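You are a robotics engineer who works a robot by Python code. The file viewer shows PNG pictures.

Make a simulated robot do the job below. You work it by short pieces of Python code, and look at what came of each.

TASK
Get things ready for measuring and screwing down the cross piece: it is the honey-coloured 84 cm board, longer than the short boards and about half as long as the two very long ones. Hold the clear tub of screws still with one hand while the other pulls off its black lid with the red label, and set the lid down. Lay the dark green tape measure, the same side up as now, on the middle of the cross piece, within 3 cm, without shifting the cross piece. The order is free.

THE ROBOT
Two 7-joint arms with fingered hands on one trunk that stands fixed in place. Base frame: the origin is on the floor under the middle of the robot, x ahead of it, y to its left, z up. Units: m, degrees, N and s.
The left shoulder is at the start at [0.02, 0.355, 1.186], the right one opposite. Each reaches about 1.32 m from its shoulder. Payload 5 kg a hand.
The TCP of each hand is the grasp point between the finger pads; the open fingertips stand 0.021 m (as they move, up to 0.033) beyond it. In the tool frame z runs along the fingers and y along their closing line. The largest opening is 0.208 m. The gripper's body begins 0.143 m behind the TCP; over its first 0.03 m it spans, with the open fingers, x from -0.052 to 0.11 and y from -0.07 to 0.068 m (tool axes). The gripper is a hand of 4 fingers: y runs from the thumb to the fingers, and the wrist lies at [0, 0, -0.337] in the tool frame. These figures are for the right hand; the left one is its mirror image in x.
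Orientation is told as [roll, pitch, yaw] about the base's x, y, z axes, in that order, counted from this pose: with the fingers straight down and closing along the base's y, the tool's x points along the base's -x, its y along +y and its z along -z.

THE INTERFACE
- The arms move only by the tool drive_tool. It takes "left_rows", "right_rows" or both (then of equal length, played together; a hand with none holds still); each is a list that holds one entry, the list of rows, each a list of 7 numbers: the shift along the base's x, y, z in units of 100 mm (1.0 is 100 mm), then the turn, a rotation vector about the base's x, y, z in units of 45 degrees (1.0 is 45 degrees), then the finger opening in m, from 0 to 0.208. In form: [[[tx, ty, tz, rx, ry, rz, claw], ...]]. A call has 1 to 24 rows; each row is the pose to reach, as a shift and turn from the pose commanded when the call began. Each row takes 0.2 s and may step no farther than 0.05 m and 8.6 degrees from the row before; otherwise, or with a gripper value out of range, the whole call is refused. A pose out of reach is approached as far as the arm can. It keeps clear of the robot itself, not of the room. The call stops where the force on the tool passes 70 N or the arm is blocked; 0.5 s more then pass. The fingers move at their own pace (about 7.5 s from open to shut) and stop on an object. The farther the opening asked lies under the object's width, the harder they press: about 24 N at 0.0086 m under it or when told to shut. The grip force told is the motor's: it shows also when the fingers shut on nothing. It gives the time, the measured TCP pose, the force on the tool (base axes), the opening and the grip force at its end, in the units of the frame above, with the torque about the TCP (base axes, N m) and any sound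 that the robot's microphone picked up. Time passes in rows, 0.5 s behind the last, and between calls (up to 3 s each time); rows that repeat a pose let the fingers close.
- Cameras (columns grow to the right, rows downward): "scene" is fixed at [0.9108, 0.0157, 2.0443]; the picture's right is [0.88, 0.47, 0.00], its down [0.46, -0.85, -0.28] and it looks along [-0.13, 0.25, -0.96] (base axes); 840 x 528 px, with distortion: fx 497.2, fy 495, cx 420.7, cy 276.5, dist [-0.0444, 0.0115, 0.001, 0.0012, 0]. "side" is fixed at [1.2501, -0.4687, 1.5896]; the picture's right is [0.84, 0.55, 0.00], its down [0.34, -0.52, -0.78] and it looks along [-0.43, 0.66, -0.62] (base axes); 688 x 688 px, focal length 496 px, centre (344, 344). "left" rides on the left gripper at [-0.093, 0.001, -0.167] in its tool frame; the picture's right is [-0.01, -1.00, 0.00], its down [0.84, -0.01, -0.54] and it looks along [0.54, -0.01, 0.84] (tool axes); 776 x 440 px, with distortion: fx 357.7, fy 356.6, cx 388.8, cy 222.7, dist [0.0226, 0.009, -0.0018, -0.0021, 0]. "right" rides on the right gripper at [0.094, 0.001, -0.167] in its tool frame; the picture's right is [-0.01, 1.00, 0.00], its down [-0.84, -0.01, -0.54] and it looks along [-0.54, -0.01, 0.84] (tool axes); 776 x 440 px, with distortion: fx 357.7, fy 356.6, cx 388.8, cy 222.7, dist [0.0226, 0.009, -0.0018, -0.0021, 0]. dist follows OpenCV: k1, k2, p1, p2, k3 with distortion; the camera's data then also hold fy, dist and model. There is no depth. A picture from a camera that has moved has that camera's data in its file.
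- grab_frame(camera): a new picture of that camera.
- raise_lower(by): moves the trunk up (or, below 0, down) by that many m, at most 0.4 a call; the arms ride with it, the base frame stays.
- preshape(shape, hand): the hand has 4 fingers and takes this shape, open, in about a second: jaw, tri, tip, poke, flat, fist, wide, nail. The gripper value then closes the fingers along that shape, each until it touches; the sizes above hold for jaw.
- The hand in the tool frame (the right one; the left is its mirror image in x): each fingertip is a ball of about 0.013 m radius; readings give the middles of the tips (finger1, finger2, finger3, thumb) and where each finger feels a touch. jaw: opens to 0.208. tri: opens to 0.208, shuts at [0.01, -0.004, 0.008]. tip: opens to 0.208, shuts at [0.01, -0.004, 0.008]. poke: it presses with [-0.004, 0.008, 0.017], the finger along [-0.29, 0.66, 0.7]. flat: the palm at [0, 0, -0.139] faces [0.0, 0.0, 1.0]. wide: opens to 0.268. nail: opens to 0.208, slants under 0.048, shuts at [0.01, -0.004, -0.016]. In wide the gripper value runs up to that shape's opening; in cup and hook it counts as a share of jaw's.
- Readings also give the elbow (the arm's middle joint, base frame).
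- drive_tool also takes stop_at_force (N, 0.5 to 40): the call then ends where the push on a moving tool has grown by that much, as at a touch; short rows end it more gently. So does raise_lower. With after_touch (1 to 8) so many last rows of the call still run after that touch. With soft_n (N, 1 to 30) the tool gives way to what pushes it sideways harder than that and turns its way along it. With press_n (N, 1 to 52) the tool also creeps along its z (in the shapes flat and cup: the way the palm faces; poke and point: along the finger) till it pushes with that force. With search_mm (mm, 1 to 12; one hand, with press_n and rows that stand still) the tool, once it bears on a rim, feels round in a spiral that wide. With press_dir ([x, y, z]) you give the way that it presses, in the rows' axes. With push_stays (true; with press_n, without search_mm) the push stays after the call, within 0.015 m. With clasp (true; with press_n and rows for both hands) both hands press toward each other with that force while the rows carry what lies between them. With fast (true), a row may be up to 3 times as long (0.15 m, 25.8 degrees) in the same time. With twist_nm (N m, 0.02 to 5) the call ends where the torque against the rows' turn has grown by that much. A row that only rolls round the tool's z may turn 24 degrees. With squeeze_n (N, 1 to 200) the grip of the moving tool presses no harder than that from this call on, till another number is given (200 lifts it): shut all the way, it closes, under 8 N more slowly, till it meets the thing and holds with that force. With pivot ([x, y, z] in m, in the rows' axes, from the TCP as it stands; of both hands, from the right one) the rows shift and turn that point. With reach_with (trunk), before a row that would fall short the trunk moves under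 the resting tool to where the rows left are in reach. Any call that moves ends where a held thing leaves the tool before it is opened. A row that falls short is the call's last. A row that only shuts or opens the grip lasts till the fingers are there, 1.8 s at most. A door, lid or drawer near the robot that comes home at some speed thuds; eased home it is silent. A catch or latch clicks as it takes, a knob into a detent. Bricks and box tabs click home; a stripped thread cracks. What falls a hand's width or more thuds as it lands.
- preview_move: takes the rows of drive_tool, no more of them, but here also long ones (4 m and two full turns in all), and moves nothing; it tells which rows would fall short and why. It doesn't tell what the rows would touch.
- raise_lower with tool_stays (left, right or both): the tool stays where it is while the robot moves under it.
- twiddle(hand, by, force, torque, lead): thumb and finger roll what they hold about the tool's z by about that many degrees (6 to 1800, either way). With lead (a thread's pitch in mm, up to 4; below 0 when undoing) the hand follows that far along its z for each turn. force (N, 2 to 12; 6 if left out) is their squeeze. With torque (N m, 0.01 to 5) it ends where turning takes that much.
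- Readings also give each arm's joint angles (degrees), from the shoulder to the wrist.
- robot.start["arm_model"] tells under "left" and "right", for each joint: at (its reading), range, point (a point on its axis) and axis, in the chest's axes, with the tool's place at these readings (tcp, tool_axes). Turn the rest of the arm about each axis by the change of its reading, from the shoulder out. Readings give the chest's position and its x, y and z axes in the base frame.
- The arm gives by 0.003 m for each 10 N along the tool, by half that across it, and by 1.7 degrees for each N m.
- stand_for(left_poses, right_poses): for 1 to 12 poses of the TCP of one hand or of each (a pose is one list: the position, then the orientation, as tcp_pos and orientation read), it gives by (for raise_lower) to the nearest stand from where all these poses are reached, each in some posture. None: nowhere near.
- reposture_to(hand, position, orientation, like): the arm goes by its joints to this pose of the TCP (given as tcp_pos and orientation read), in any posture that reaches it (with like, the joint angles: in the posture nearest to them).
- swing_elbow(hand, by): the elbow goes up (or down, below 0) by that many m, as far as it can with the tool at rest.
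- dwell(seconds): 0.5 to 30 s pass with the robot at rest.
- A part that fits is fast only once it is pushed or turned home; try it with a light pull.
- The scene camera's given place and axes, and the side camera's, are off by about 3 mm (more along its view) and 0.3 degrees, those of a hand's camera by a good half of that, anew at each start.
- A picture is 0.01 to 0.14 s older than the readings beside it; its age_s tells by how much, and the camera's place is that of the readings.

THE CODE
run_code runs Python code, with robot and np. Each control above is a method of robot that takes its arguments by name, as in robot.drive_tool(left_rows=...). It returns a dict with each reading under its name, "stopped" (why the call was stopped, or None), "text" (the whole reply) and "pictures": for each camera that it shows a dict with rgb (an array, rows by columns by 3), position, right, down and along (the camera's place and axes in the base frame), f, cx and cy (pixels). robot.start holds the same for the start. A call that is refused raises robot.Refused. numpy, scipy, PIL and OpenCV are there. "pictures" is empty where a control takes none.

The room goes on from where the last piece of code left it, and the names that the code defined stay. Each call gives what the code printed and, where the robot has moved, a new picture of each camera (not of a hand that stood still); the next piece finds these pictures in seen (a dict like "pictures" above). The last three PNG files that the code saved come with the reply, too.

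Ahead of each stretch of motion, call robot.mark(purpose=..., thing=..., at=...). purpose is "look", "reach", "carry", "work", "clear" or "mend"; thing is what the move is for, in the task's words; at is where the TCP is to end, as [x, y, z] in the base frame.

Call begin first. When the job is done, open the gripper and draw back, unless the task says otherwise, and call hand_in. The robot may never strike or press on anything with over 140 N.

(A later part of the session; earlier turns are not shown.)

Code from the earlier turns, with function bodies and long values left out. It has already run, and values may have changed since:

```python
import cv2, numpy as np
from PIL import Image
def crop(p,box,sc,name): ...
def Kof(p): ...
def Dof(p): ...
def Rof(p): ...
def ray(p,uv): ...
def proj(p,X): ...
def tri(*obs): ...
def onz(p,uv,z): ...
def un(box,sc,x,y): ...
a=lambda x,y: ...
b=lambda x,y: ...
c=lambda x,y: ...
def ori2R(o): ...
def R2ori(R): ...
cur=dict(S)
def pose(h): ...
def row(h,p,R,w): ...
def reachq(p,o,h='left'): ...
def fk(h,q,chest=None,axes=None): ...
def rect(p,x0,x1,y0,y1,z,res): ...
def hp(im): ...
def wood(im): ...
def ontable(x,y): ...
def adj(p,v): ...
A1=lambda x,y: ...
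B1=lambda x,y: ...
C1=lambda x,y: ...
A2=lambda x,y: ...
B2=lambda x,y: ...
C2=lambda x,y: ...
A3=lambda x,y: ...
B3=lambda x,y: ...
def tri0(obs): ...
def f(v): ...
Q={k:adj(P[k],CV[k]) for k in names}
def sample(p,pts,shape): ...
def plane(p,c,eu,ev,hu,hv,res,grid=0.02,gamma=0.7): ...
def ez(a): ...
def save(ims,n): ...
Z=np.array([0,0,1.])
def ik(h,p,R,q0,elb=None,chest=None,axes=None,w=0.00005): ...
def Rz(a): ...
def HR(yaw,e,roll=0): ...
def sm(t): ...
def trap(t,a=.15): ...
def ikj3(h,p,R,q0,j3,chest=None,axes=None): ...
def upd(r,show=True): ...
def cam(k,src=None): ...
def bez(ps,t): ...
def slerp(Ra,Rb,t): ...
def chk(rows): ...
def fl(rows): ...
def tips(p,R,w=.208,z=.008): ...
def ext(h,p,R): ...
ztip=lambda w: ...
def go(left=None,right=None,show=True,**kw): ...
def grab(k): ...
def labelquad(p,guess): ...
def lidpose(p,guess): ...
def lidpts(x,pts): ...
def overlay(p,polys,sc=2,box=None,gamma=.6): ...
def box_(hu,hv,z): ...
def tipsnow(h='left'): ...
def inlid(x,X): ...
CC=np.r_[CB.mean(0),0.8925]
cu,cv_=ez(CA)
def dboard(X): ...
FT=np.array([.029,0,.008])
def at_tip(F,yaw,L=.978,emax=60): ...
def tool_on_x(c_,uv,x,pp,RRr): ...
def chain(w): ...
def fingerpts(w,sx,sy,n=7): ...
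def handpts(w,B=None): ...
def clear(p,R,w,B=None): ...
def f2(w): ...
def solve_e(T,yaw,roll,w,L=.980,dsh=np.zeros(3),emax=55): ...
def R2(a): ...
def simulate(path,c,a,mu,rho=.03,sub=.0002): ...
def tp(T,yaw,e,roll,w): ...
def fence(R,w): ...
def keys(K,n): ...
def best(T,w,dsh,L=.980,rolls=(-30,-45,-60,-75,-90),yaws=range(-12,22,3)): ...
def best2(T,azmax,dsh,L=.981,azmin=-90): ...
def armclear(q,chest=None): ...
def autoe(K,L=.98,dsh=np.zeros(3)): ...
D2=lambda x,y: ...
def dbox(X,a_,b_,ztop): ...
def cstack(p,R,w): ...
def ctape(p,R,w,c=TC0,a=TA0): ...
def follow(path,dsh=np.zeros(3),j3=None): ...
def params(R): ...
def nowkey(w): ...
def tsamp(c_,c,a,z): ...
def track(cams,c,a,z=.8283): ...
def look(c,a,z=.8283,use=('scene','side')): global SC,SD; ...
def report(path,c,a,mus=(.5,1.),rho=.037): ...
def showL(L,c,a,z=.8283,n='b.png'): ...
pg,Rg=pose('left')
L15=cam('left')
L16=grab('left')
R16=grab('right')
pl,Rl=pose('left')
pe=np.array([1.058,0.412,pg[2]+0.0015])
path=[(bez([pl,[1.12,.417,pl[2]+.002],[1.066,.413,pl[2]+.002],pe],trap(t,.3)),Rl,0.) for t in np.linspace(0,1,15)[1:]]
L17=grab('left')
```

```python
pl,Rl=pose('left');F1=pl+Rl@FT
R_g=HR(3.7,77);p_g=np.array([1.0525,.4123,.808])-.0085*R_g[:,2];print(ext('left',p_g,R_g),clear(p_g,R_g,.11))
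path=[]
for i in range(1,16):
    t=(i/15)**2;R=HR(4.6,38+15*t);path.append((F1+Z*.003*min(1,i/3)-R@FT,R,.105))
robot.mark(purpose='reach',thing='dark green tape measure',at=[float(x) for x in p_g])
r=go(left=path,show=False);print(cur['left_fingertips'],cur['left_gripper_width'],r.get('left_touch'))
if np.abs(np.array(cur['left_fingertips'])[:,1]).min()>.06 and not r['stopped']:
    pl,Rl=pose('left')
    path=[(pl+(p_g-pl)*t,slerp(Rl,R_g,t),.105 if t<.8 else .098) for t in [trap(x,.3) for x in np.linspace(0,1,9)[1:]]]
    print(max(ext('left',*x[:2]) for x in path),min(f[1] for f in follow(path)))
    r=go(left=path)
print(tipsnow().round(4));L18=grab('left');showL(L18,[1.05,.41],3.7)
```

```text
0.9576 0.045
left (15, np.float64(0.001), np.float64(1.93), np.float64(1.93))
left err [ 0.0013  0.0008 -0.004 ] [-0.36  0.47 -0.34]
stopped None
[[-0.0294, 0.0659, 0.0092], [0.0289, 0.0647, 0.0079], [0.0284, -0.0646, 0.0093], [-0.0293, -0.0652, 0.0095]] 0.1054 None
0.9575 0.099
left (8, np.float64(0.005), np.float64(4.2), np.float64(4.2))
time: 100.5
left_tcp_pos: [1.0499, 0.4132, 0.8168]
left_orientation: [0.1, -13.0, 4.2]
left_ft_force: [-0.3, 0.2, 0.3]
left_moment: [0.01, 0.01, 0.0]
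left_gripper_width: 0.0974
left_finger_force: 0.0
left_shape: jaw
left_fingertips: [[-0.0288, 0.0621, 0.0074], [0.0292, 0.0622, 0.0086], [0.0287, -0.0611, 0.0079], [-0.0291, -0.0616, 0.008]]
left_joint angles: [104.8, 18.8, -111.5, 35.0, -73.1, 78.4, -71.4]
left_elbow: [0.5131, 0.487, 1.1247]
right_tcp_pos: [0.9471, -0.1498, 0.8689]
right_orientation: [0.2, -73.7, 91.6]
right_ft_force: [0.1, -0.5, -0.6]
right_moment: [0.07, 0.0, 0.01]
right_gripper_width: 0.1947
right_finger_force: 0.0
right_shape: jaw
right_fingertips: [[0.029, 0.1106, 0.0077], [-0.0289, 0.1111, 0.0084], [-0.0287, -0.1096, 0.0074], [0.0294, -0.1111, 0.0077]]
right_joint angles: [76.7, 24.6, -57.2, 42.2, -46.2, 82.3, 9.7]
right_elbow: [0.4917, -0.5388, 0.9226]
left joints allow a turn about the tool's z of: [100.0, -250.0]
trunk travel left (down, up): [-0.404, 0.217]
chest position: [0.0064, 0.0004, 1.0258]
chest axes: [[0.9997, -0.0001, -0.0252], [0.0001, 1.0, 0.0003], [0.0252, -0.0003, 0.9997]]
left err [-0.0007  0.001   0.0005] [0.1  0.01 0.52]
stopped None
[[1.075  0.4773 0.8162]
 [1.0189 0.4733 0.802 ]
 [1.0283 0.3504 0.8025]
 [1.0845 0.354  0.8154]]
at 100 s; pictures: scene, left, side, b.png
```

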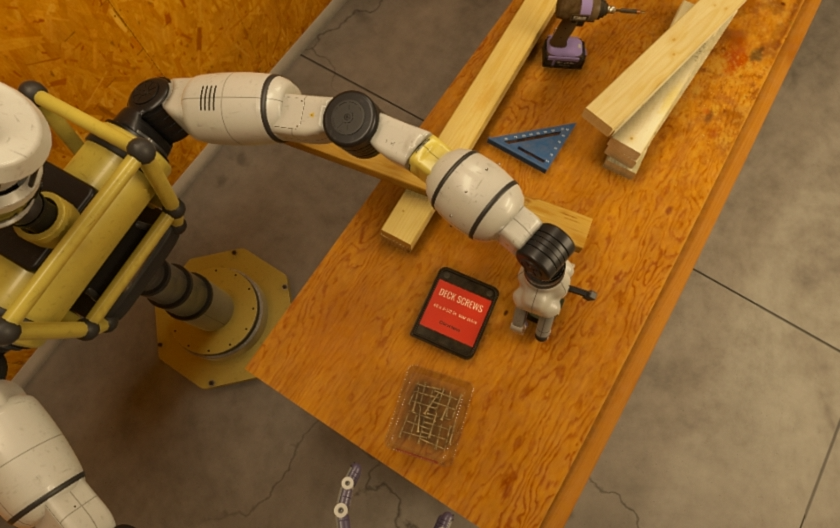

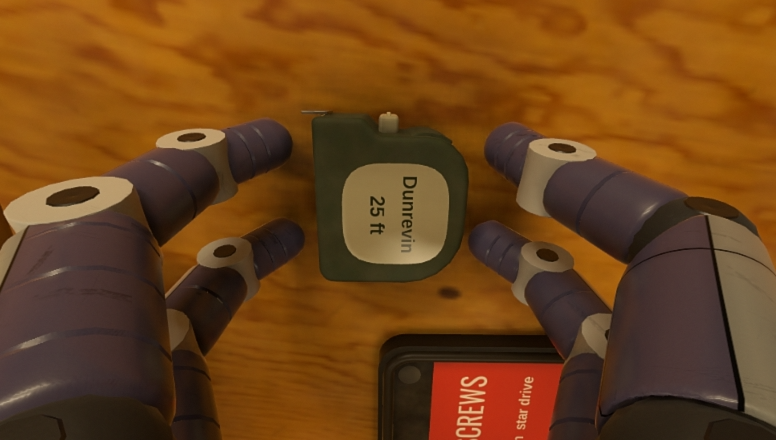

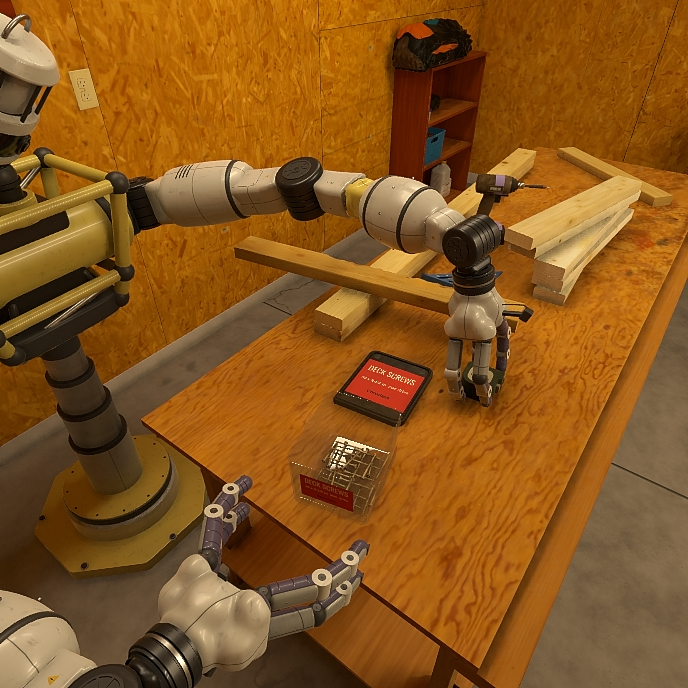

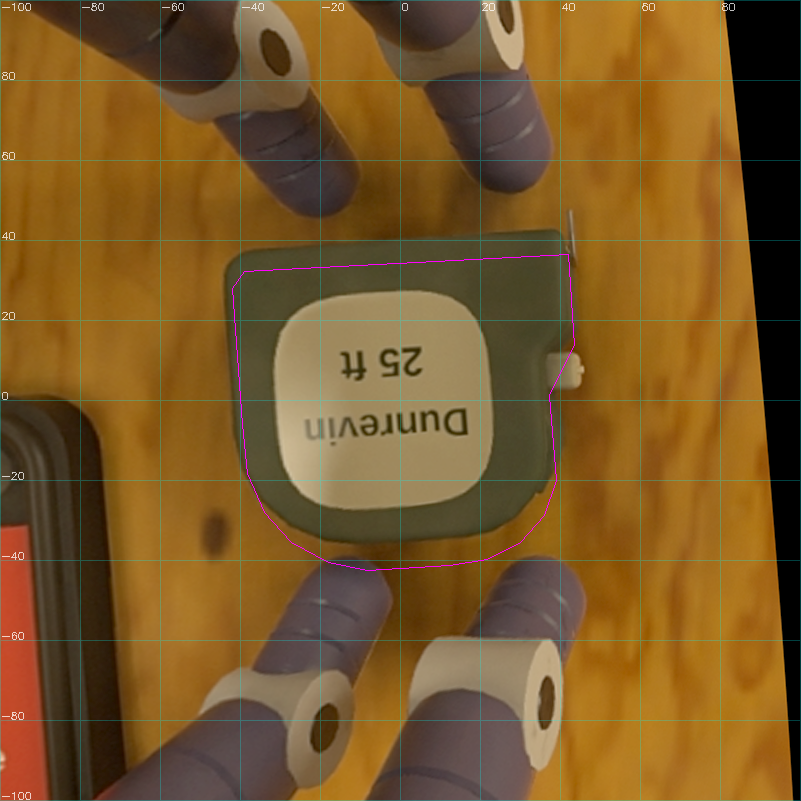

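```python
pl,Rl=pose('left');d=np.array([-.004,-.001,0])
r=go(left=[(pl+d*.5,Rl,.092),(pl+d,Rl,.086),(pl+d,Rl,.045),(pl+d,Rl,.045)])
print(tipsnow().round(4));L19=grab('left');showL(L19,[1.05,.41],3.7);pg,Rg=pose('left')
```

```text
left (4, np.float64(0.0021), np.float64(0.0), np.float64(0.0))
time: 102.4
left_tcp_pos: [1.0466, 0.4114, 0.8168]
left_orientation: [0.4, -13.2, 4.2]
left_ft_force: [1.0, 1.0, -0.5]
left_mean force: [0.36, 1.04, 0.36]
left_moment: [0.03, -0.01, -0.04]
left_gripper_width: 0.0693
left_finger_force: 24.1
left_shape: jaw
left_fingertips: [[-0.0287, 0.0466, 0.0076], [0.0297, 0.0454, 0.0083], [0.029, -0.0444, 0.0083], [-0.0294, -0.0466, 0.0072]]
left_touch: [[-0.0288, 0.0362, 0.0074], [0.0291, 0.0362, 0.0067], [0.0253, -0.0344, 0.0089], [-0.0259, -0.0395, 0.0059]]
left_joint angles: [105.2, 19.6, -111.8, 37.1, -73.4, 78.1, -70.3]
left_elbow: [0.5083, 0.4942, 1.1277]
right_tcp_pos: [0.947, -0.1493, 0.8693]
right_orientation: [0.2, -73.8, 91.7]
right_ft_force: [-0.1, -0.1, -0.4]
right_mean force: [0.65, -0.07, 0.13]
right_moment: [-0.01, 0.02, 0.03]
right_gripper_width: 0.1947
right_finger_force: 0.1
right_shape: jaw
right_fingertips: [[0.029, 0.1106, 0.0077], [-0.0289, 0.1111, 0.0084], [-0.0287, -0.1096, 0.0074], [0.0294, -0.1111, 0.0077]]
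right_joint angles: [76.7, 24.6, -57.2, 42.3, -46.1, 82.2, 9.7]
right_elbow: [0.4912, -0.5397, 0.9239]
left joints allow a turn about the tool's z of: [100.0, -250.0]
trunk travel left (down, up): [-0.404, 0.217]
chest position: [0.0063, 0.0007, 1.0258]
chest axes: [[0.9997, 0.0, -0.0251], [0.0, 1.0, -0.0001], [0.0251, 0.0001, 0.9997]]
left err [ 0.0007 -0.0008  0.    ] [ 0.31 -0.18  0.07]
stopped None
[[1.0727 0.4601 0.8163]
 [1.0163 0.4548 0.8022]
 [1.0237 0.3653 0.8018]
 [1.0803 0.3672 0.8162]]
at 102 s; pictures: scene, left, side, b.png
```

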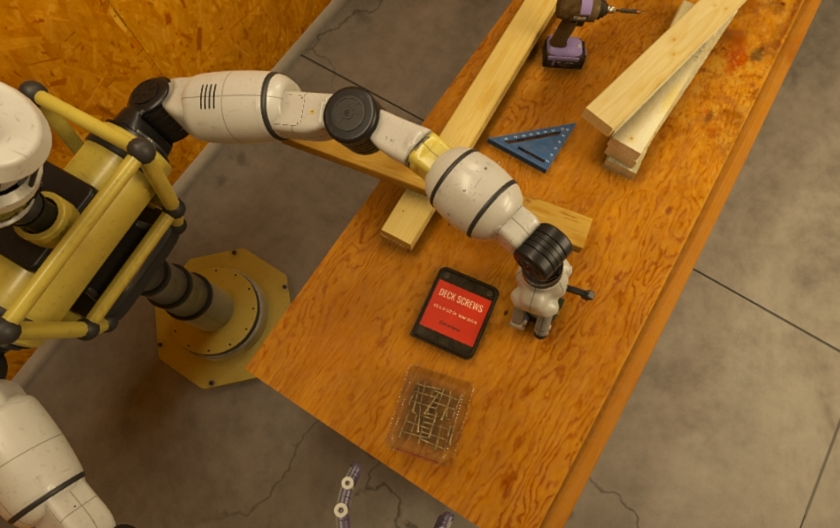

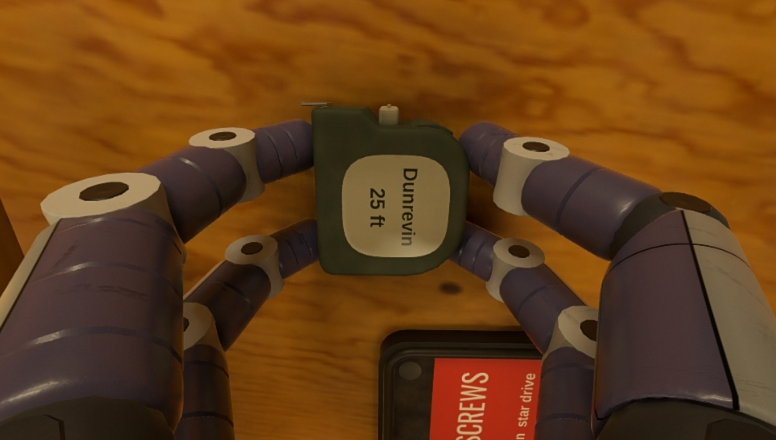

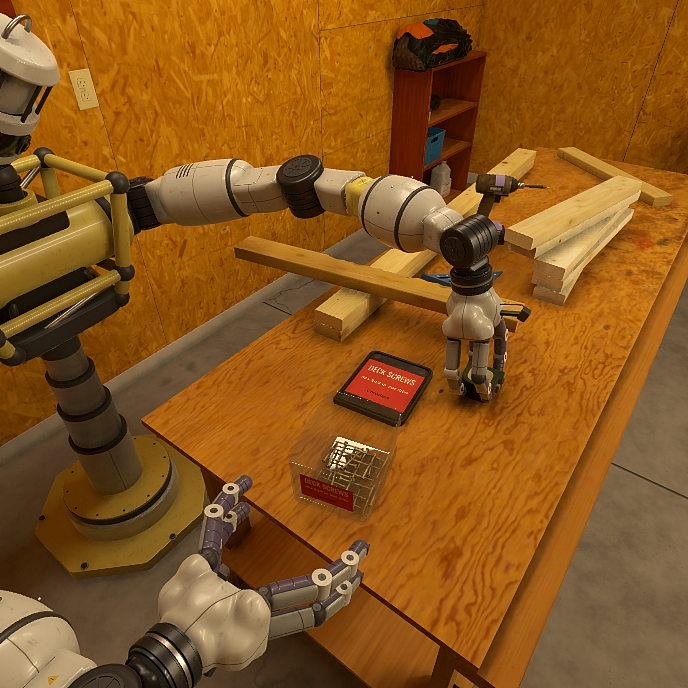

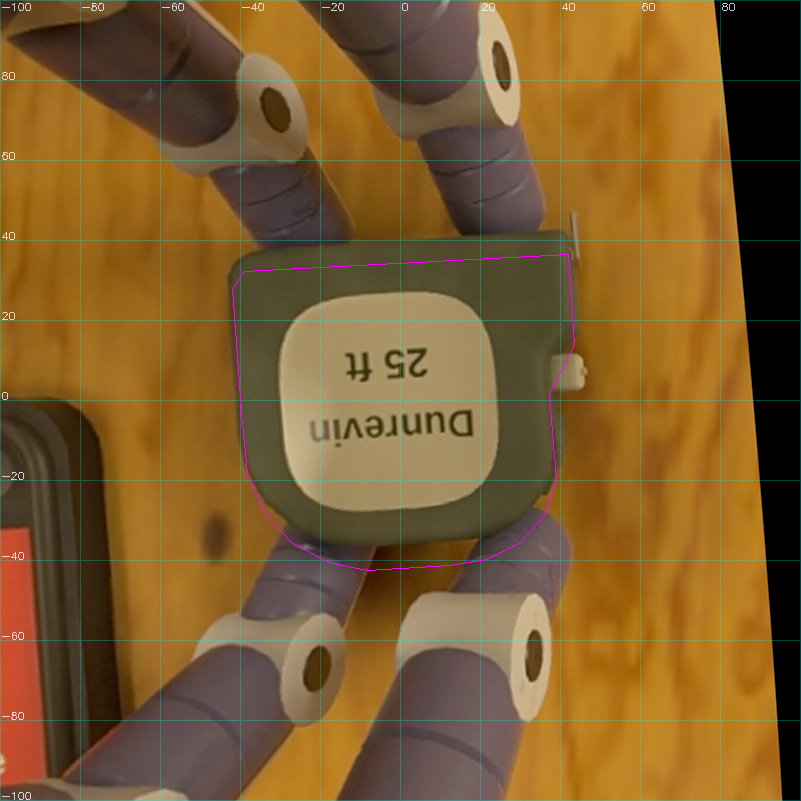

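```python
R_p=Rz(2.2)@Rg;p_p=np.array([CC[0]-.004,CC[1]-.0012,pg[2]+0.1143]);p_h=p_p+Z*.02
ts=[trap(t,.25) for t in np.linspace(0,1,25)[1:]]
path=[(bez([pg,pg+[-.02,-.003,.16],[.72,.44,1.0],p_h+[0,0,.06],p_h],t),slerp(Rg,R_p,t),.045) for t in ts]
cor=np.array([[sx*.046+.004,sy*.042,-.0383] for sx in(1,-1) for sy in(1,-1)]);fo=follow(path)
print(max(ext('left',*x[:2]) for x in path),min(f[1] for f in fo),fo[-1][0],[round(float(dboard(p+cor).min()),3) for p,R,w in path],min(clear(p,R,.075) for p,R,w in path))
pv=robot.preview_move(left_rows=fl([row('left',*x) for x in path]))['text'];print(pv)
if pv.startswith('every row'):
    robot.mark(purpose='carry',thing='dark green tape measure to the middle of the cross piece',at=[float(x) for x in p_p])
    r=go(left=path)
    L20=grab('left');SC=grab('scene');SD=grab('side');print(armclear(np.array(cur['left_joint angles'])))
    save([cv2.resize(np.asarray(x['rgb'])[80:300,270:500].astype(np.uint8),None,fx=3,fy=3,interpolation=cv2.INTER_CUBIC) for x in (L19,L20)],'a.png')
    Image.fromarray(np.vstack([plane(c_,CC,cu,cv_,.46,.075,.0007,grid=.04,gamma=1) for c_ in (Q['scene'],SC,SD,L20)])).save('b.png')
```

```text
0.9524 0.106 [ 137.7   68.4 -115.9  109.1  -78.7   92.5  -45.8] [0.13, 0.126, 0.119, 0.111, 0.104, 0.098, 0.09, 0.08, 0.072, 0.065, 0.059, 0.056, 0.057, 0.059, 0.059, 0.058, 0.055, 0.049, 0.043, 0.036, 0.03, 0.025, 0.021, 0.02] 0.0314
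every row is in reach
left fingertips at the last pose, as now bent (base frame): [[0.668, 0.616, 0.952], [0.612, 0.609, 0.938], [0.622, 0.52, 0.937], [0.679, 0.524, 0.952]]
left (24, np.float64(0.0386), np.float64(0.12), np.float64(0.12))
time: 107.5
left_tcp_pos: [0.6435, 0.5672, 0.9517]
left_orientation: [0.3, -13.3, 6.2]
left_ft_force: [1.4, -0.3, -4.8]
left_moment: [-0.03, 0.0, -0.02]
left_gripper_width: 0.0693
left_finger_force: 23.8
left_shape: jaw
left_fingertips: [[-0.0287, 0.0466, 0.0076], [0.0297, 0.0454, 0.0083], [0.029, -0.0444, 0.0083], [-0.0294, -0.0466, 0.0072]]
left_touch: [[-0.0293, 0.0368, 0.0071], [0.0285, 0.036, 0.0074], [0.0248, -0.0356, 0.0091], [-0.0257, -0.0384, 0.006]]
left_joint angles: [137.3, 68.6, -115.3, 109.0, -78.8, 92.6, -46.1]
left_elbow: [0.1887, 0.8177, 1.1742]
right_tcp_pos: [0.9471, -0.1493, 0.8692]
right_orientation: [0.2, -73.8, 91.7]
right_ft_force: [-0.1, 0.1, 0.2]
right_moment: [-0.03, -0.04, 0.02]
right_gripper_width: 0.1947
right_finger_force: 0.0
right_shape: jaw
right_fingertips: [[0.029, 0.1106, 0.0077], [-0.0289, 0.1111, 0.0084], [-0.0287, -0.1096, 0.0074], [0.0294, -0.1111, 0.0077]]
right_joint angles: [76.7, 24.6, -57.2, 42.2, -46.2, 82.2, 9.6]
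right_elbow: [0.4904, -0.5389, 0.9228]
left joints allow a turn about the tool's z of: [120.0, -220.0]
trunk travel left (down, up): [-0.404, 0.217]
chest position: [0.0063, 0.0008, 1.0262]
chest axes: [[0.9997, 0.0, -0.025], [0.0, 1.0, -0.0003], [0.025, 0.0003, 0.9997]]
left err [ 0.0002 -0.      0.0006] [-0.09 -0.11 -0.22]
stopped None
0.156
at 107 s; pictures: scene, left, side, a.png, b.png
```

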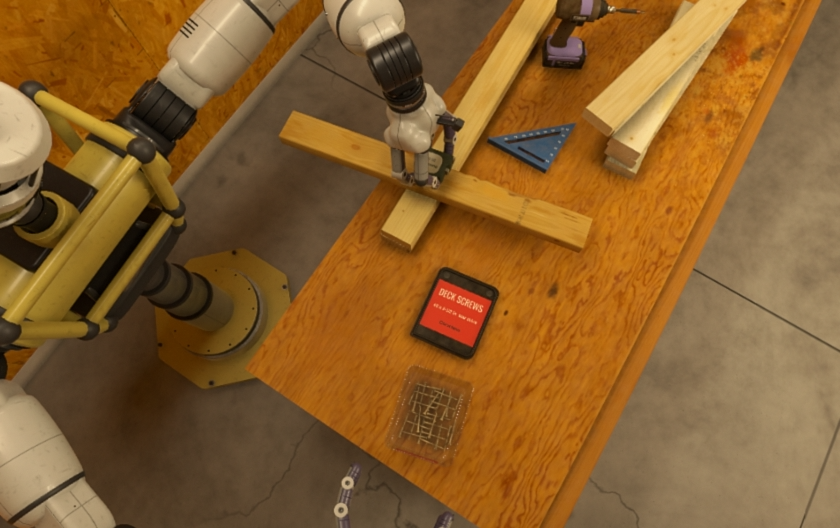

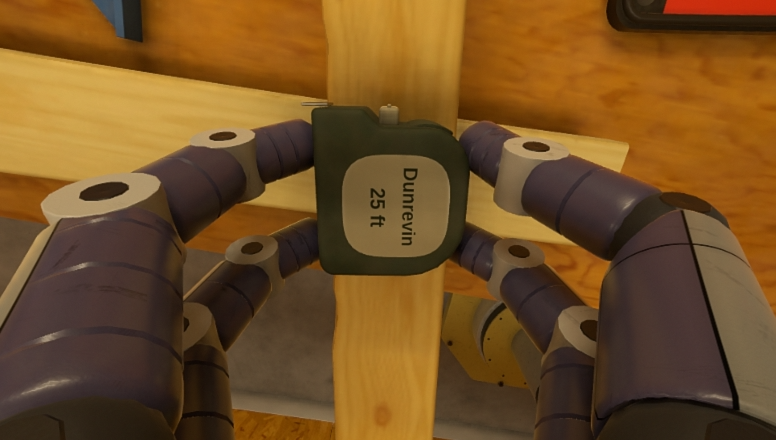

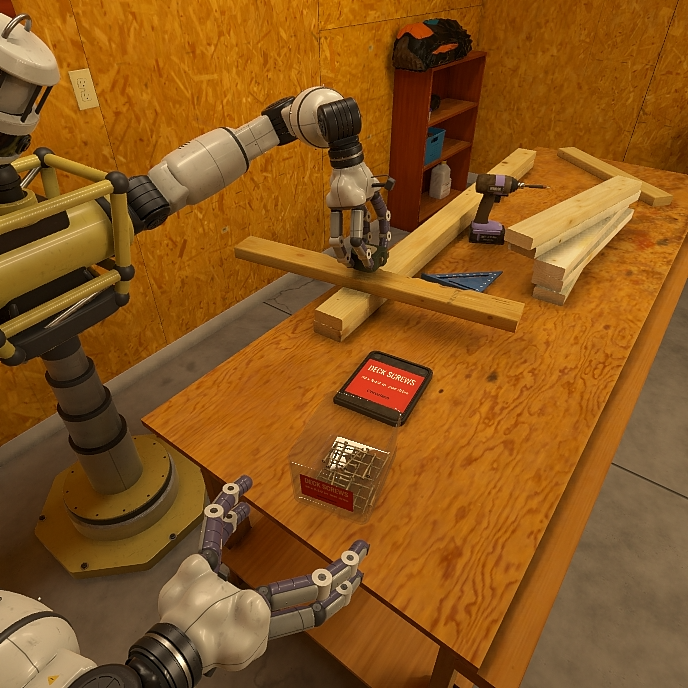

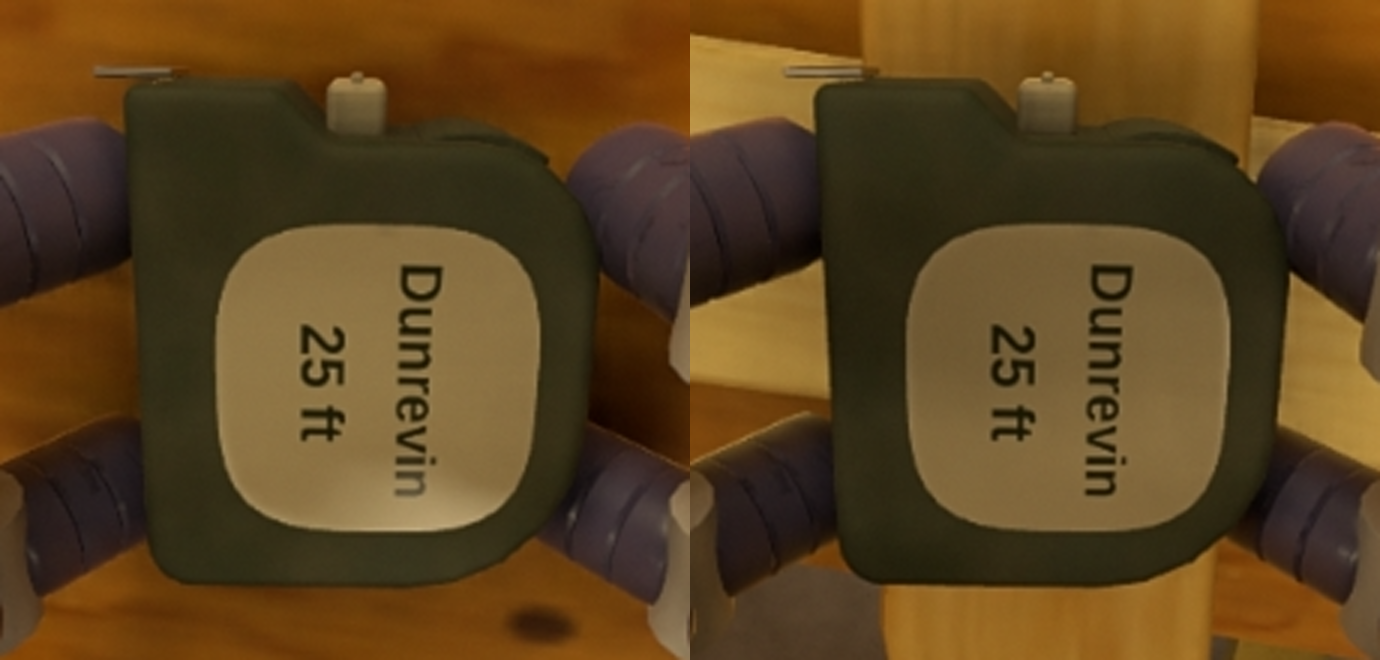

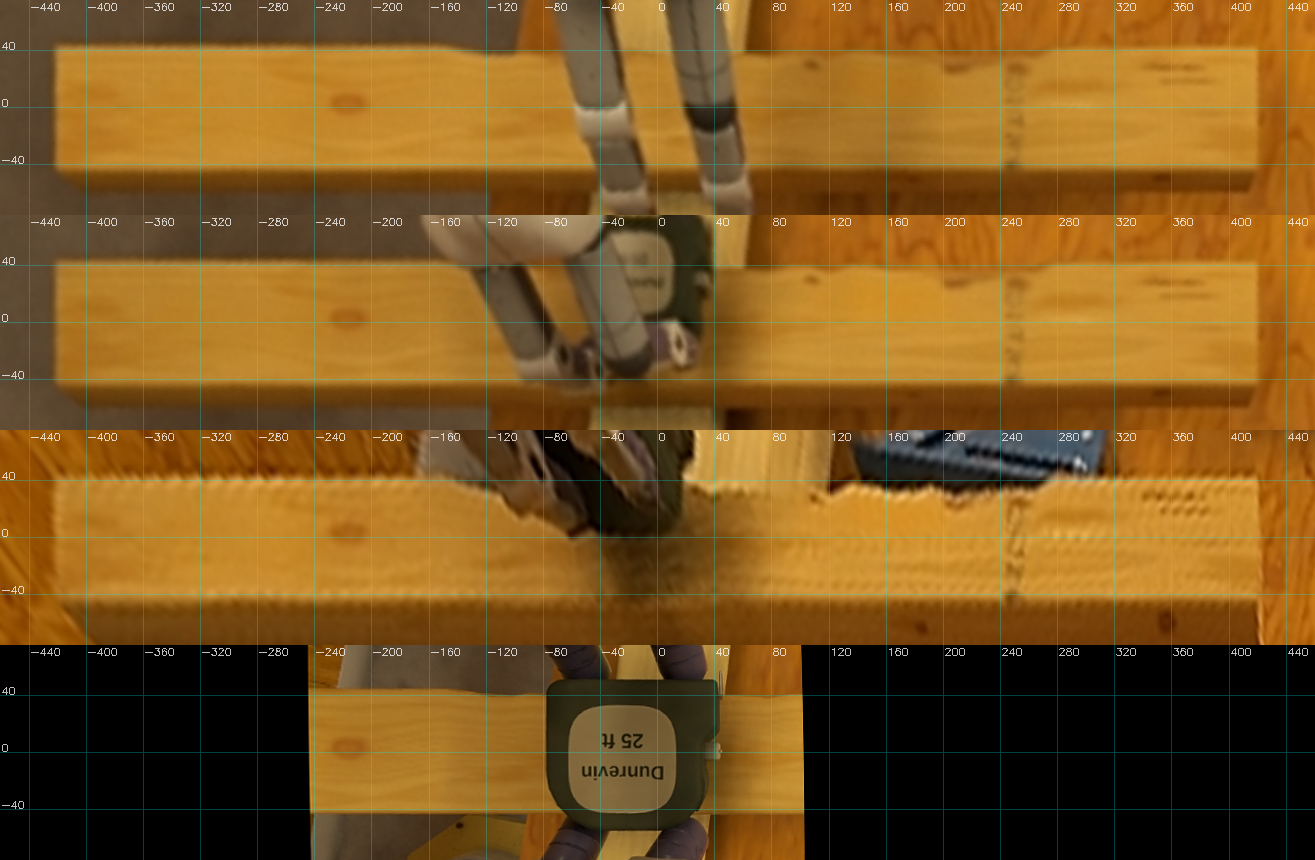

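```python
pl,Rl=pose('left');tgt=np.array([pl[0],pl[1]-.0005,p_p[2]-.0005])
path=[(pl+(tgt-pl)*t,Rl,.045) for t in (.08,.24,.42,.58,.72,.83,.91,.96,1,1,1)]
r=go(left=path)
```

```text
left (11, np.float64(0.0038), np.float64(0.0), np.float64(0.0))
time: 110.1
left_tcp_pos: [0.6427, 0.5667, 0.933]
left_orientation: [0.3, -13.1, 6.1]
left_ft_force: [0.2, -0.8, -3.4]
left_mean force: [0.13, 0.02, -2.98]
left_moment: [0.02, 0.04, 0.02]
left_gripper_width: 0.0692
left_finger_force: 24.3
left_shape: jaw
left_fingertips: [[-0.0288, 0.0453, 0.0069], [0.0297, 0.0454, 0.0083], [0.029, -0.0444, 0.0083], [-0.0294, -0.0466, 0.0072]]
left_touch: [[-0.0291, 0.0363, 0.0061], [0.0288, 0.0356, 0.0085], [0.0246, -0.035, 0.0087], [-0.0263, -0.0386, 0.0055]]
left_joint angles: [137.3, 69.1, -117.1, 110.2, -79.6, 90.9, -45.7]
left_elbow: [0.1836, 0.8187, 1.1616]
right_tcp_pos: [0.947, -0.1495, 0.8692]
right_orientation: [0.2, -73.8, 91.7]
right_ft_force: [0.4, 0.3, -0.8]
right_mean force: [0.12, -0.13, -0.14]
right_moment: [-0.01, -0.01, 0.01]
right_gripper_width: 0.1947
right_finger_force: 0.0
right_shape: jaw
right_fingertips: [[0.029, 0.1106, 0.0077], [-0.0289, 0.1111, 0.0084], [-0.0287, -0.1096, 0.0074], [0.0294, -0.1111, 0.0077]]
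right_joint angles: [76.7, 24.6, -57.2, 42.3, -46.1, 82.2, 9.7]
right_elbow: [0.4944, -0.5391, 0.9224]
left joints allow a turn about the tool's z of: [120.0, -220.0]
trunk travel left (down, up): [-0.404, 0.217]
chest position: [0.0074, -0.0001, 1.0247]
chest axes: [[0.9997, 0.0, -0.0253], [0.0, 1.0, -0.0001], [0.0253, 0.0001, 0.9997]]
left err [-0.0008 -0.      0.0024] [-0.02  0.2  -0.1 ]
stopped None
at 110 s; pictures: scene, left, side
```

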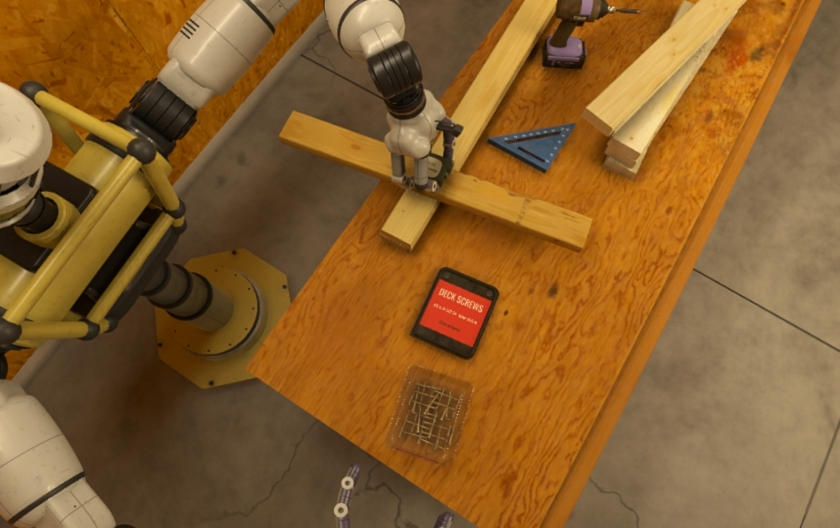

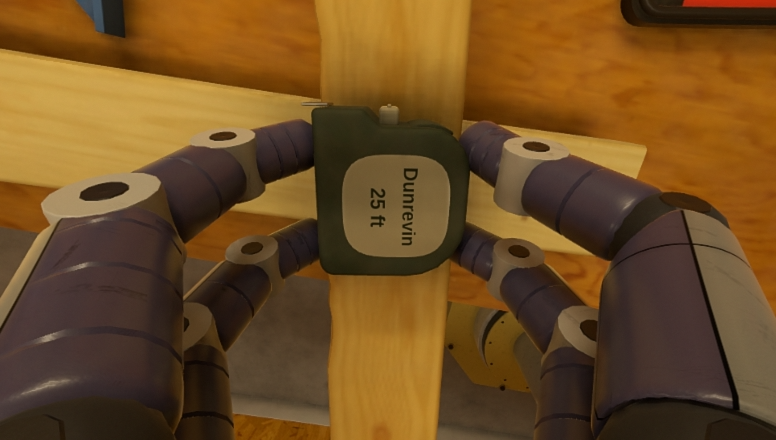

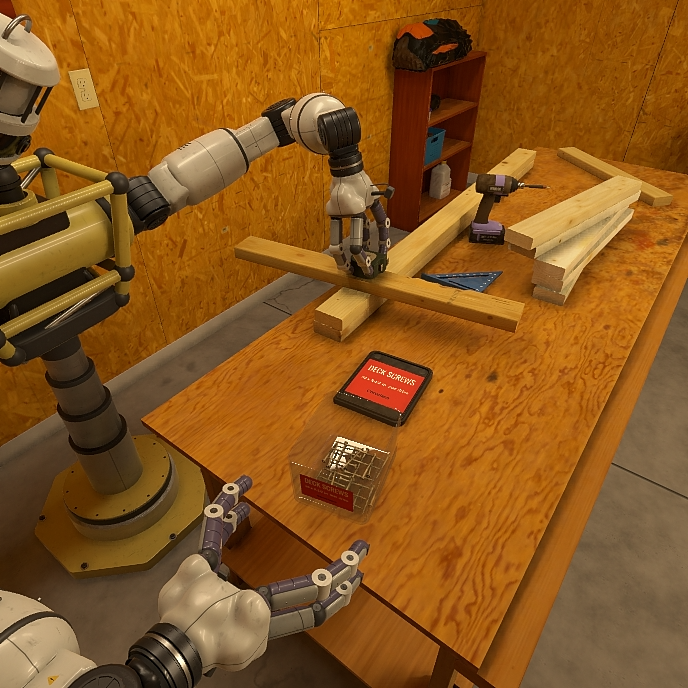

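```python
pl,Rl=pose('left')
r=go(left=[(pl-Z*.0015,Rl,.045)]*2,show=False);print(cur['left_tcp_pos'],r.get('left_mean force'),cur['left_ft_force'])
pl,Rl=pose('left');up=pl+np.array([-.012,0,.16])
robot.mark(purpose='clear',thing='dark green tape measure',at=[float(x) for x in up])
r=upd(robot.drive_tool(left_rows=[[[0,0,0,0,0,0,0.105]]]),False);print(cur['left_gripper_width'],cur['left_fingertips'],r.get('left_touch'))
if np.abs(np.array(cur['left_fingertips'])[:,1]).min()>.058:
    pl,Rl=pose('left')
    r=go(left=[(pl+(up-pl)*trap(t,.35),Rl,.14) for t in np.linspace(0,1,11)[1:]])
```

```text
left (2, np.float64(0.0015), np.float64(0.0), np.float64(0.0))
left err [0.0001 0.0001 0.0013] [ 0.02 -0.2   0.1 ]
stopped None
[0.6428, 0.5668, 0.9328] None [0.4, 0.9, 0.8]
0.1052 [[-0.0289, 0.0658, 0.0078], [0.029, 0.0651, 0.009], [0.0289, -0.0662, 0.0071], [-0.0298, -0.0658, 0.0086]] None
left (10, np.float64(0.0247), np.float64(0.0), np.float64(0.0))
time: 114.8
left_tcp_pos: [0.6327, 0.5668, 1.0902]
left_orientation: [0.2, -13.2, 6.1]
left_ft_force: [1.3, 0.5, 0.3]
left_moment: [0.02, -0.02, 0.0]
left_gripper_width: 0.1345
left_finger_force: 0.1
left_shape: jaw
left_fingertips: [[-0.0287, 0.0821, 0.0097], [0.0293, 0.0818, 0.0089], [0.0297, -0.0828, 0.0081], [-0.0302, -0.082, 0.0088]]
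left_joint angles: [144.4, 63.0, -111.4, 99.7, -71.8, 102.3, -48.9]
left_elbow: [0.1959, 0.7925, 1.2277]
right_tcp_pos: [0.9469, -0.1495, 0.8692]
right_orientation: [0.2, -73.8, 91.7]
right_ft_force: [0.1, -1.0, 0.5]
right_moment: [0.03, -0.02, 0.04]
right_gripper_width: 0.1947
right_finger_force: 0.2
right_shape: jaw
right_fingertips: [[0.029, 0.1106, 0.0077], [-0.0289, 0.1111, 0.0084], [-0.0287, -0.1096, 0.0074], [0.0294, -0.1111, 0.0077]]
right_joint angles: [76.7, 24.6, -57.2, 42.3, -46.2, 82.2, 9.7]
right_elbow: [0.4944, -0.5391, 0.9224]
left joints allow a turn about the tool's z of: [120.0, -220.0]
trunk travel left (down, up): [-0.403, 0.218]
chest position: [0.0073, -0.0002, 1.0248]
chest axes: [[0.9997, 0.0, -0.0252], [0.0, 1.0, 0.0], [0.0252, 0.0, 0.9997]]
left err [ 0.0019  0.     -0.0026] [-0.1  -0.01 -0.12]
stopped None
at 115 s; pictures: scene, left, side
```

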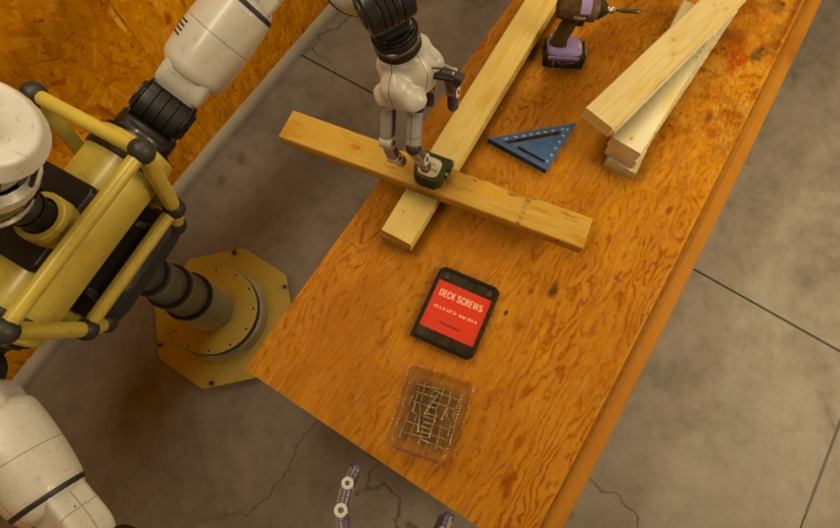

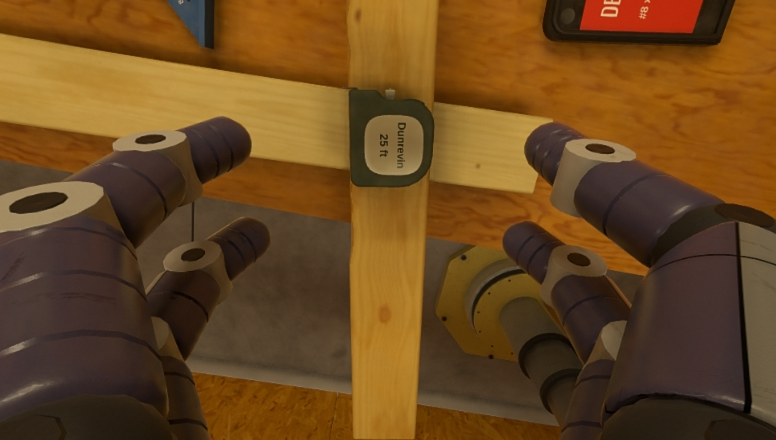

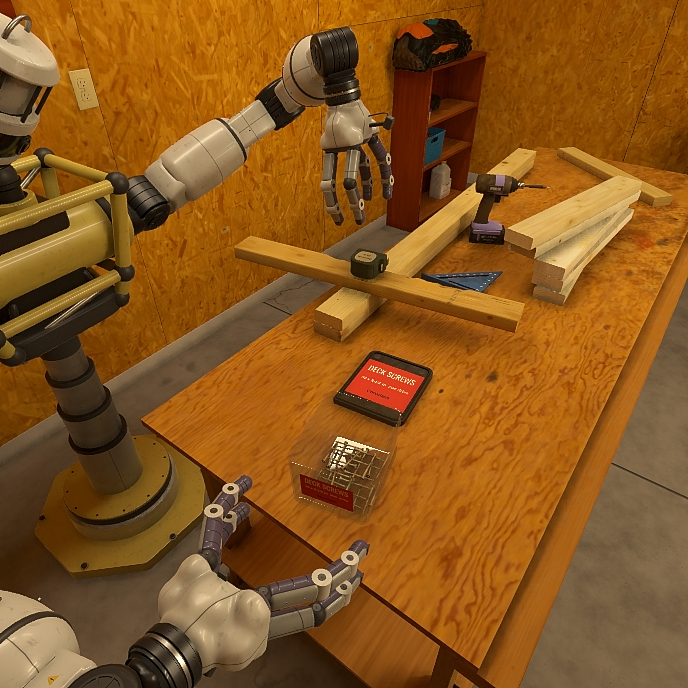

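```python
L21=grab('left');SC=grab('scene');SD=grab('side')
save([plane(c_,CC+Z*.0505,cu,cv_,.08,.08,.0003,grid=.01) for c_ in (L21,SD)],'a.png')
def shift(k,now,box):
    g=lambda p:np.asarray(p['rgb'])[box[1]:box[3],box[0]:box[2]].astype(np.float32).mean(2)
    return cv2.findTransformECC(g(Q[k]),g(now),np.eye(2,3,dtype=np.float32),cv2.MOTION_TRANSLATION)[1][:,2].round(2)
print('px shifts: board ends',shift('scene',SC,(270,100,320,155)),shift('scene',SC,(555,205,605,260)),shift('side',SD,(490,290,535,340)),'tub label',shift('side',SD,(298,486,356,516)),'stack',shift('scene',SC,(578,90,660,185)),'drill',shift('side',SD,(465,168,555,248)),'square',shift('scene',SC,(485,118,580,175)))
ims=[]
for k,n in (('scene',SC),('side',SD)):
    a_=np.asarray(Q[k]['rgb']).astype(float);b_=np.asarray(n['rgb']).astype(float);d=np.clip(np.abs(a_-b_*np.median(a_/(b_+1e-3)))*3,0,255).astype(np.uint8);ims.append(d[:528] if k=='scene' else d[100:628])
save(ims,'b.png');crop(SD,(260,330,460,540),4,'c.png')
```

```text
px shifts: board ends [ 0.09 -0.05] [-0.04 -0.01] [ 0.01 -0.03] tub label [-0.24  0.06] stack [-0.  0.] drill [-0.02  0.03] square [ 0.07 -0.01]
at 115 s; pictures: a.png, b.png, c.png
```

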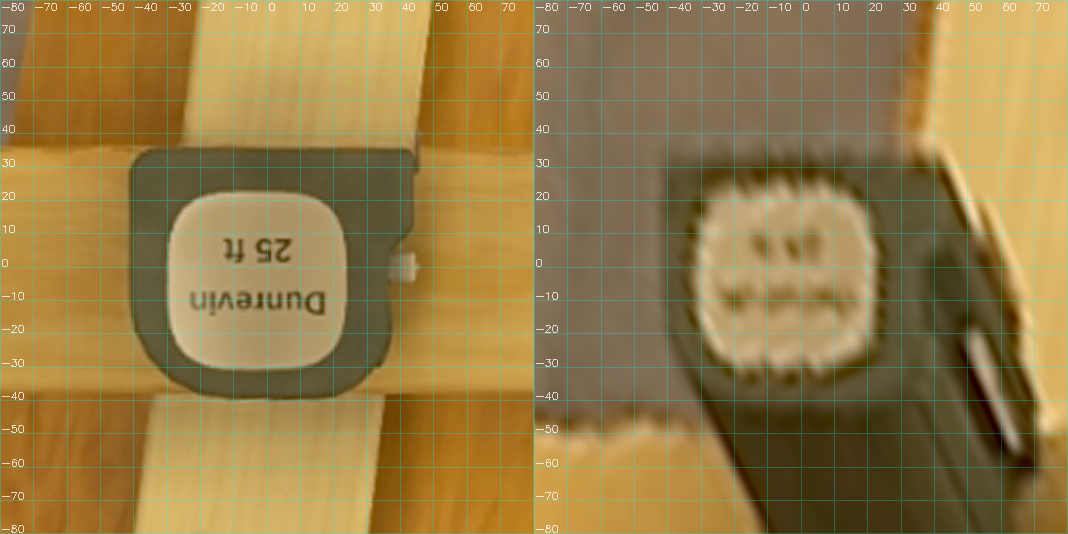

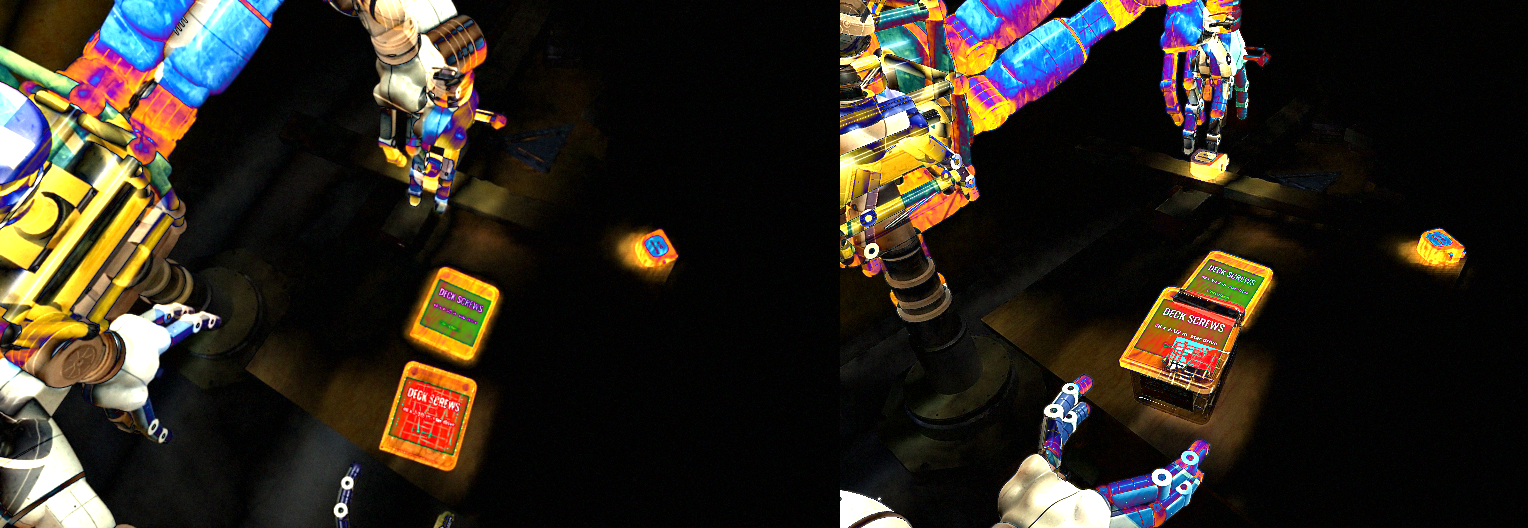

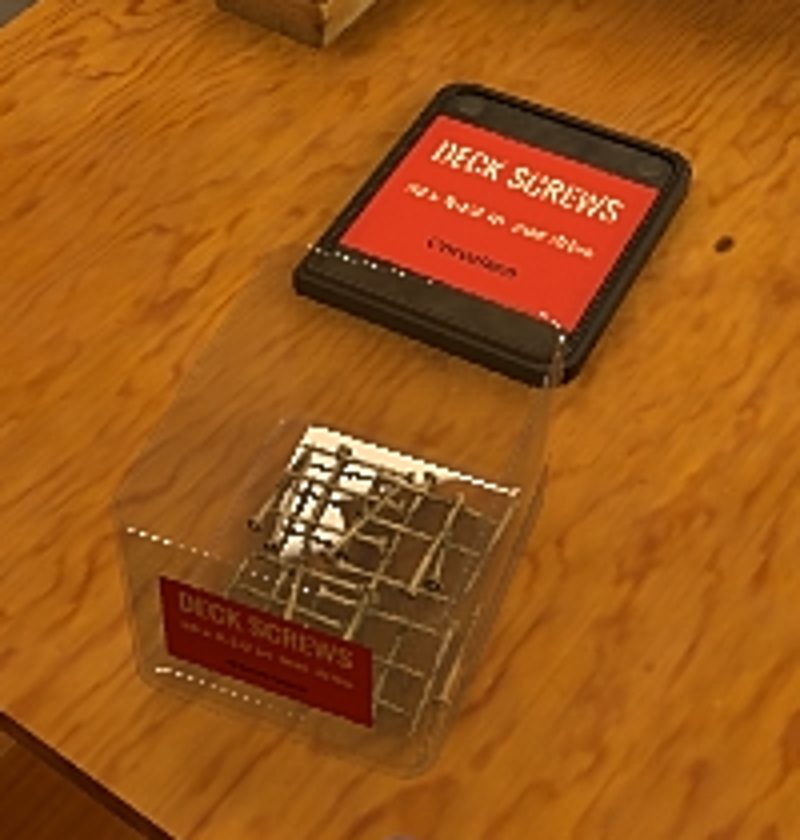

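Request:
hand_in()

```text
Handed in.
```

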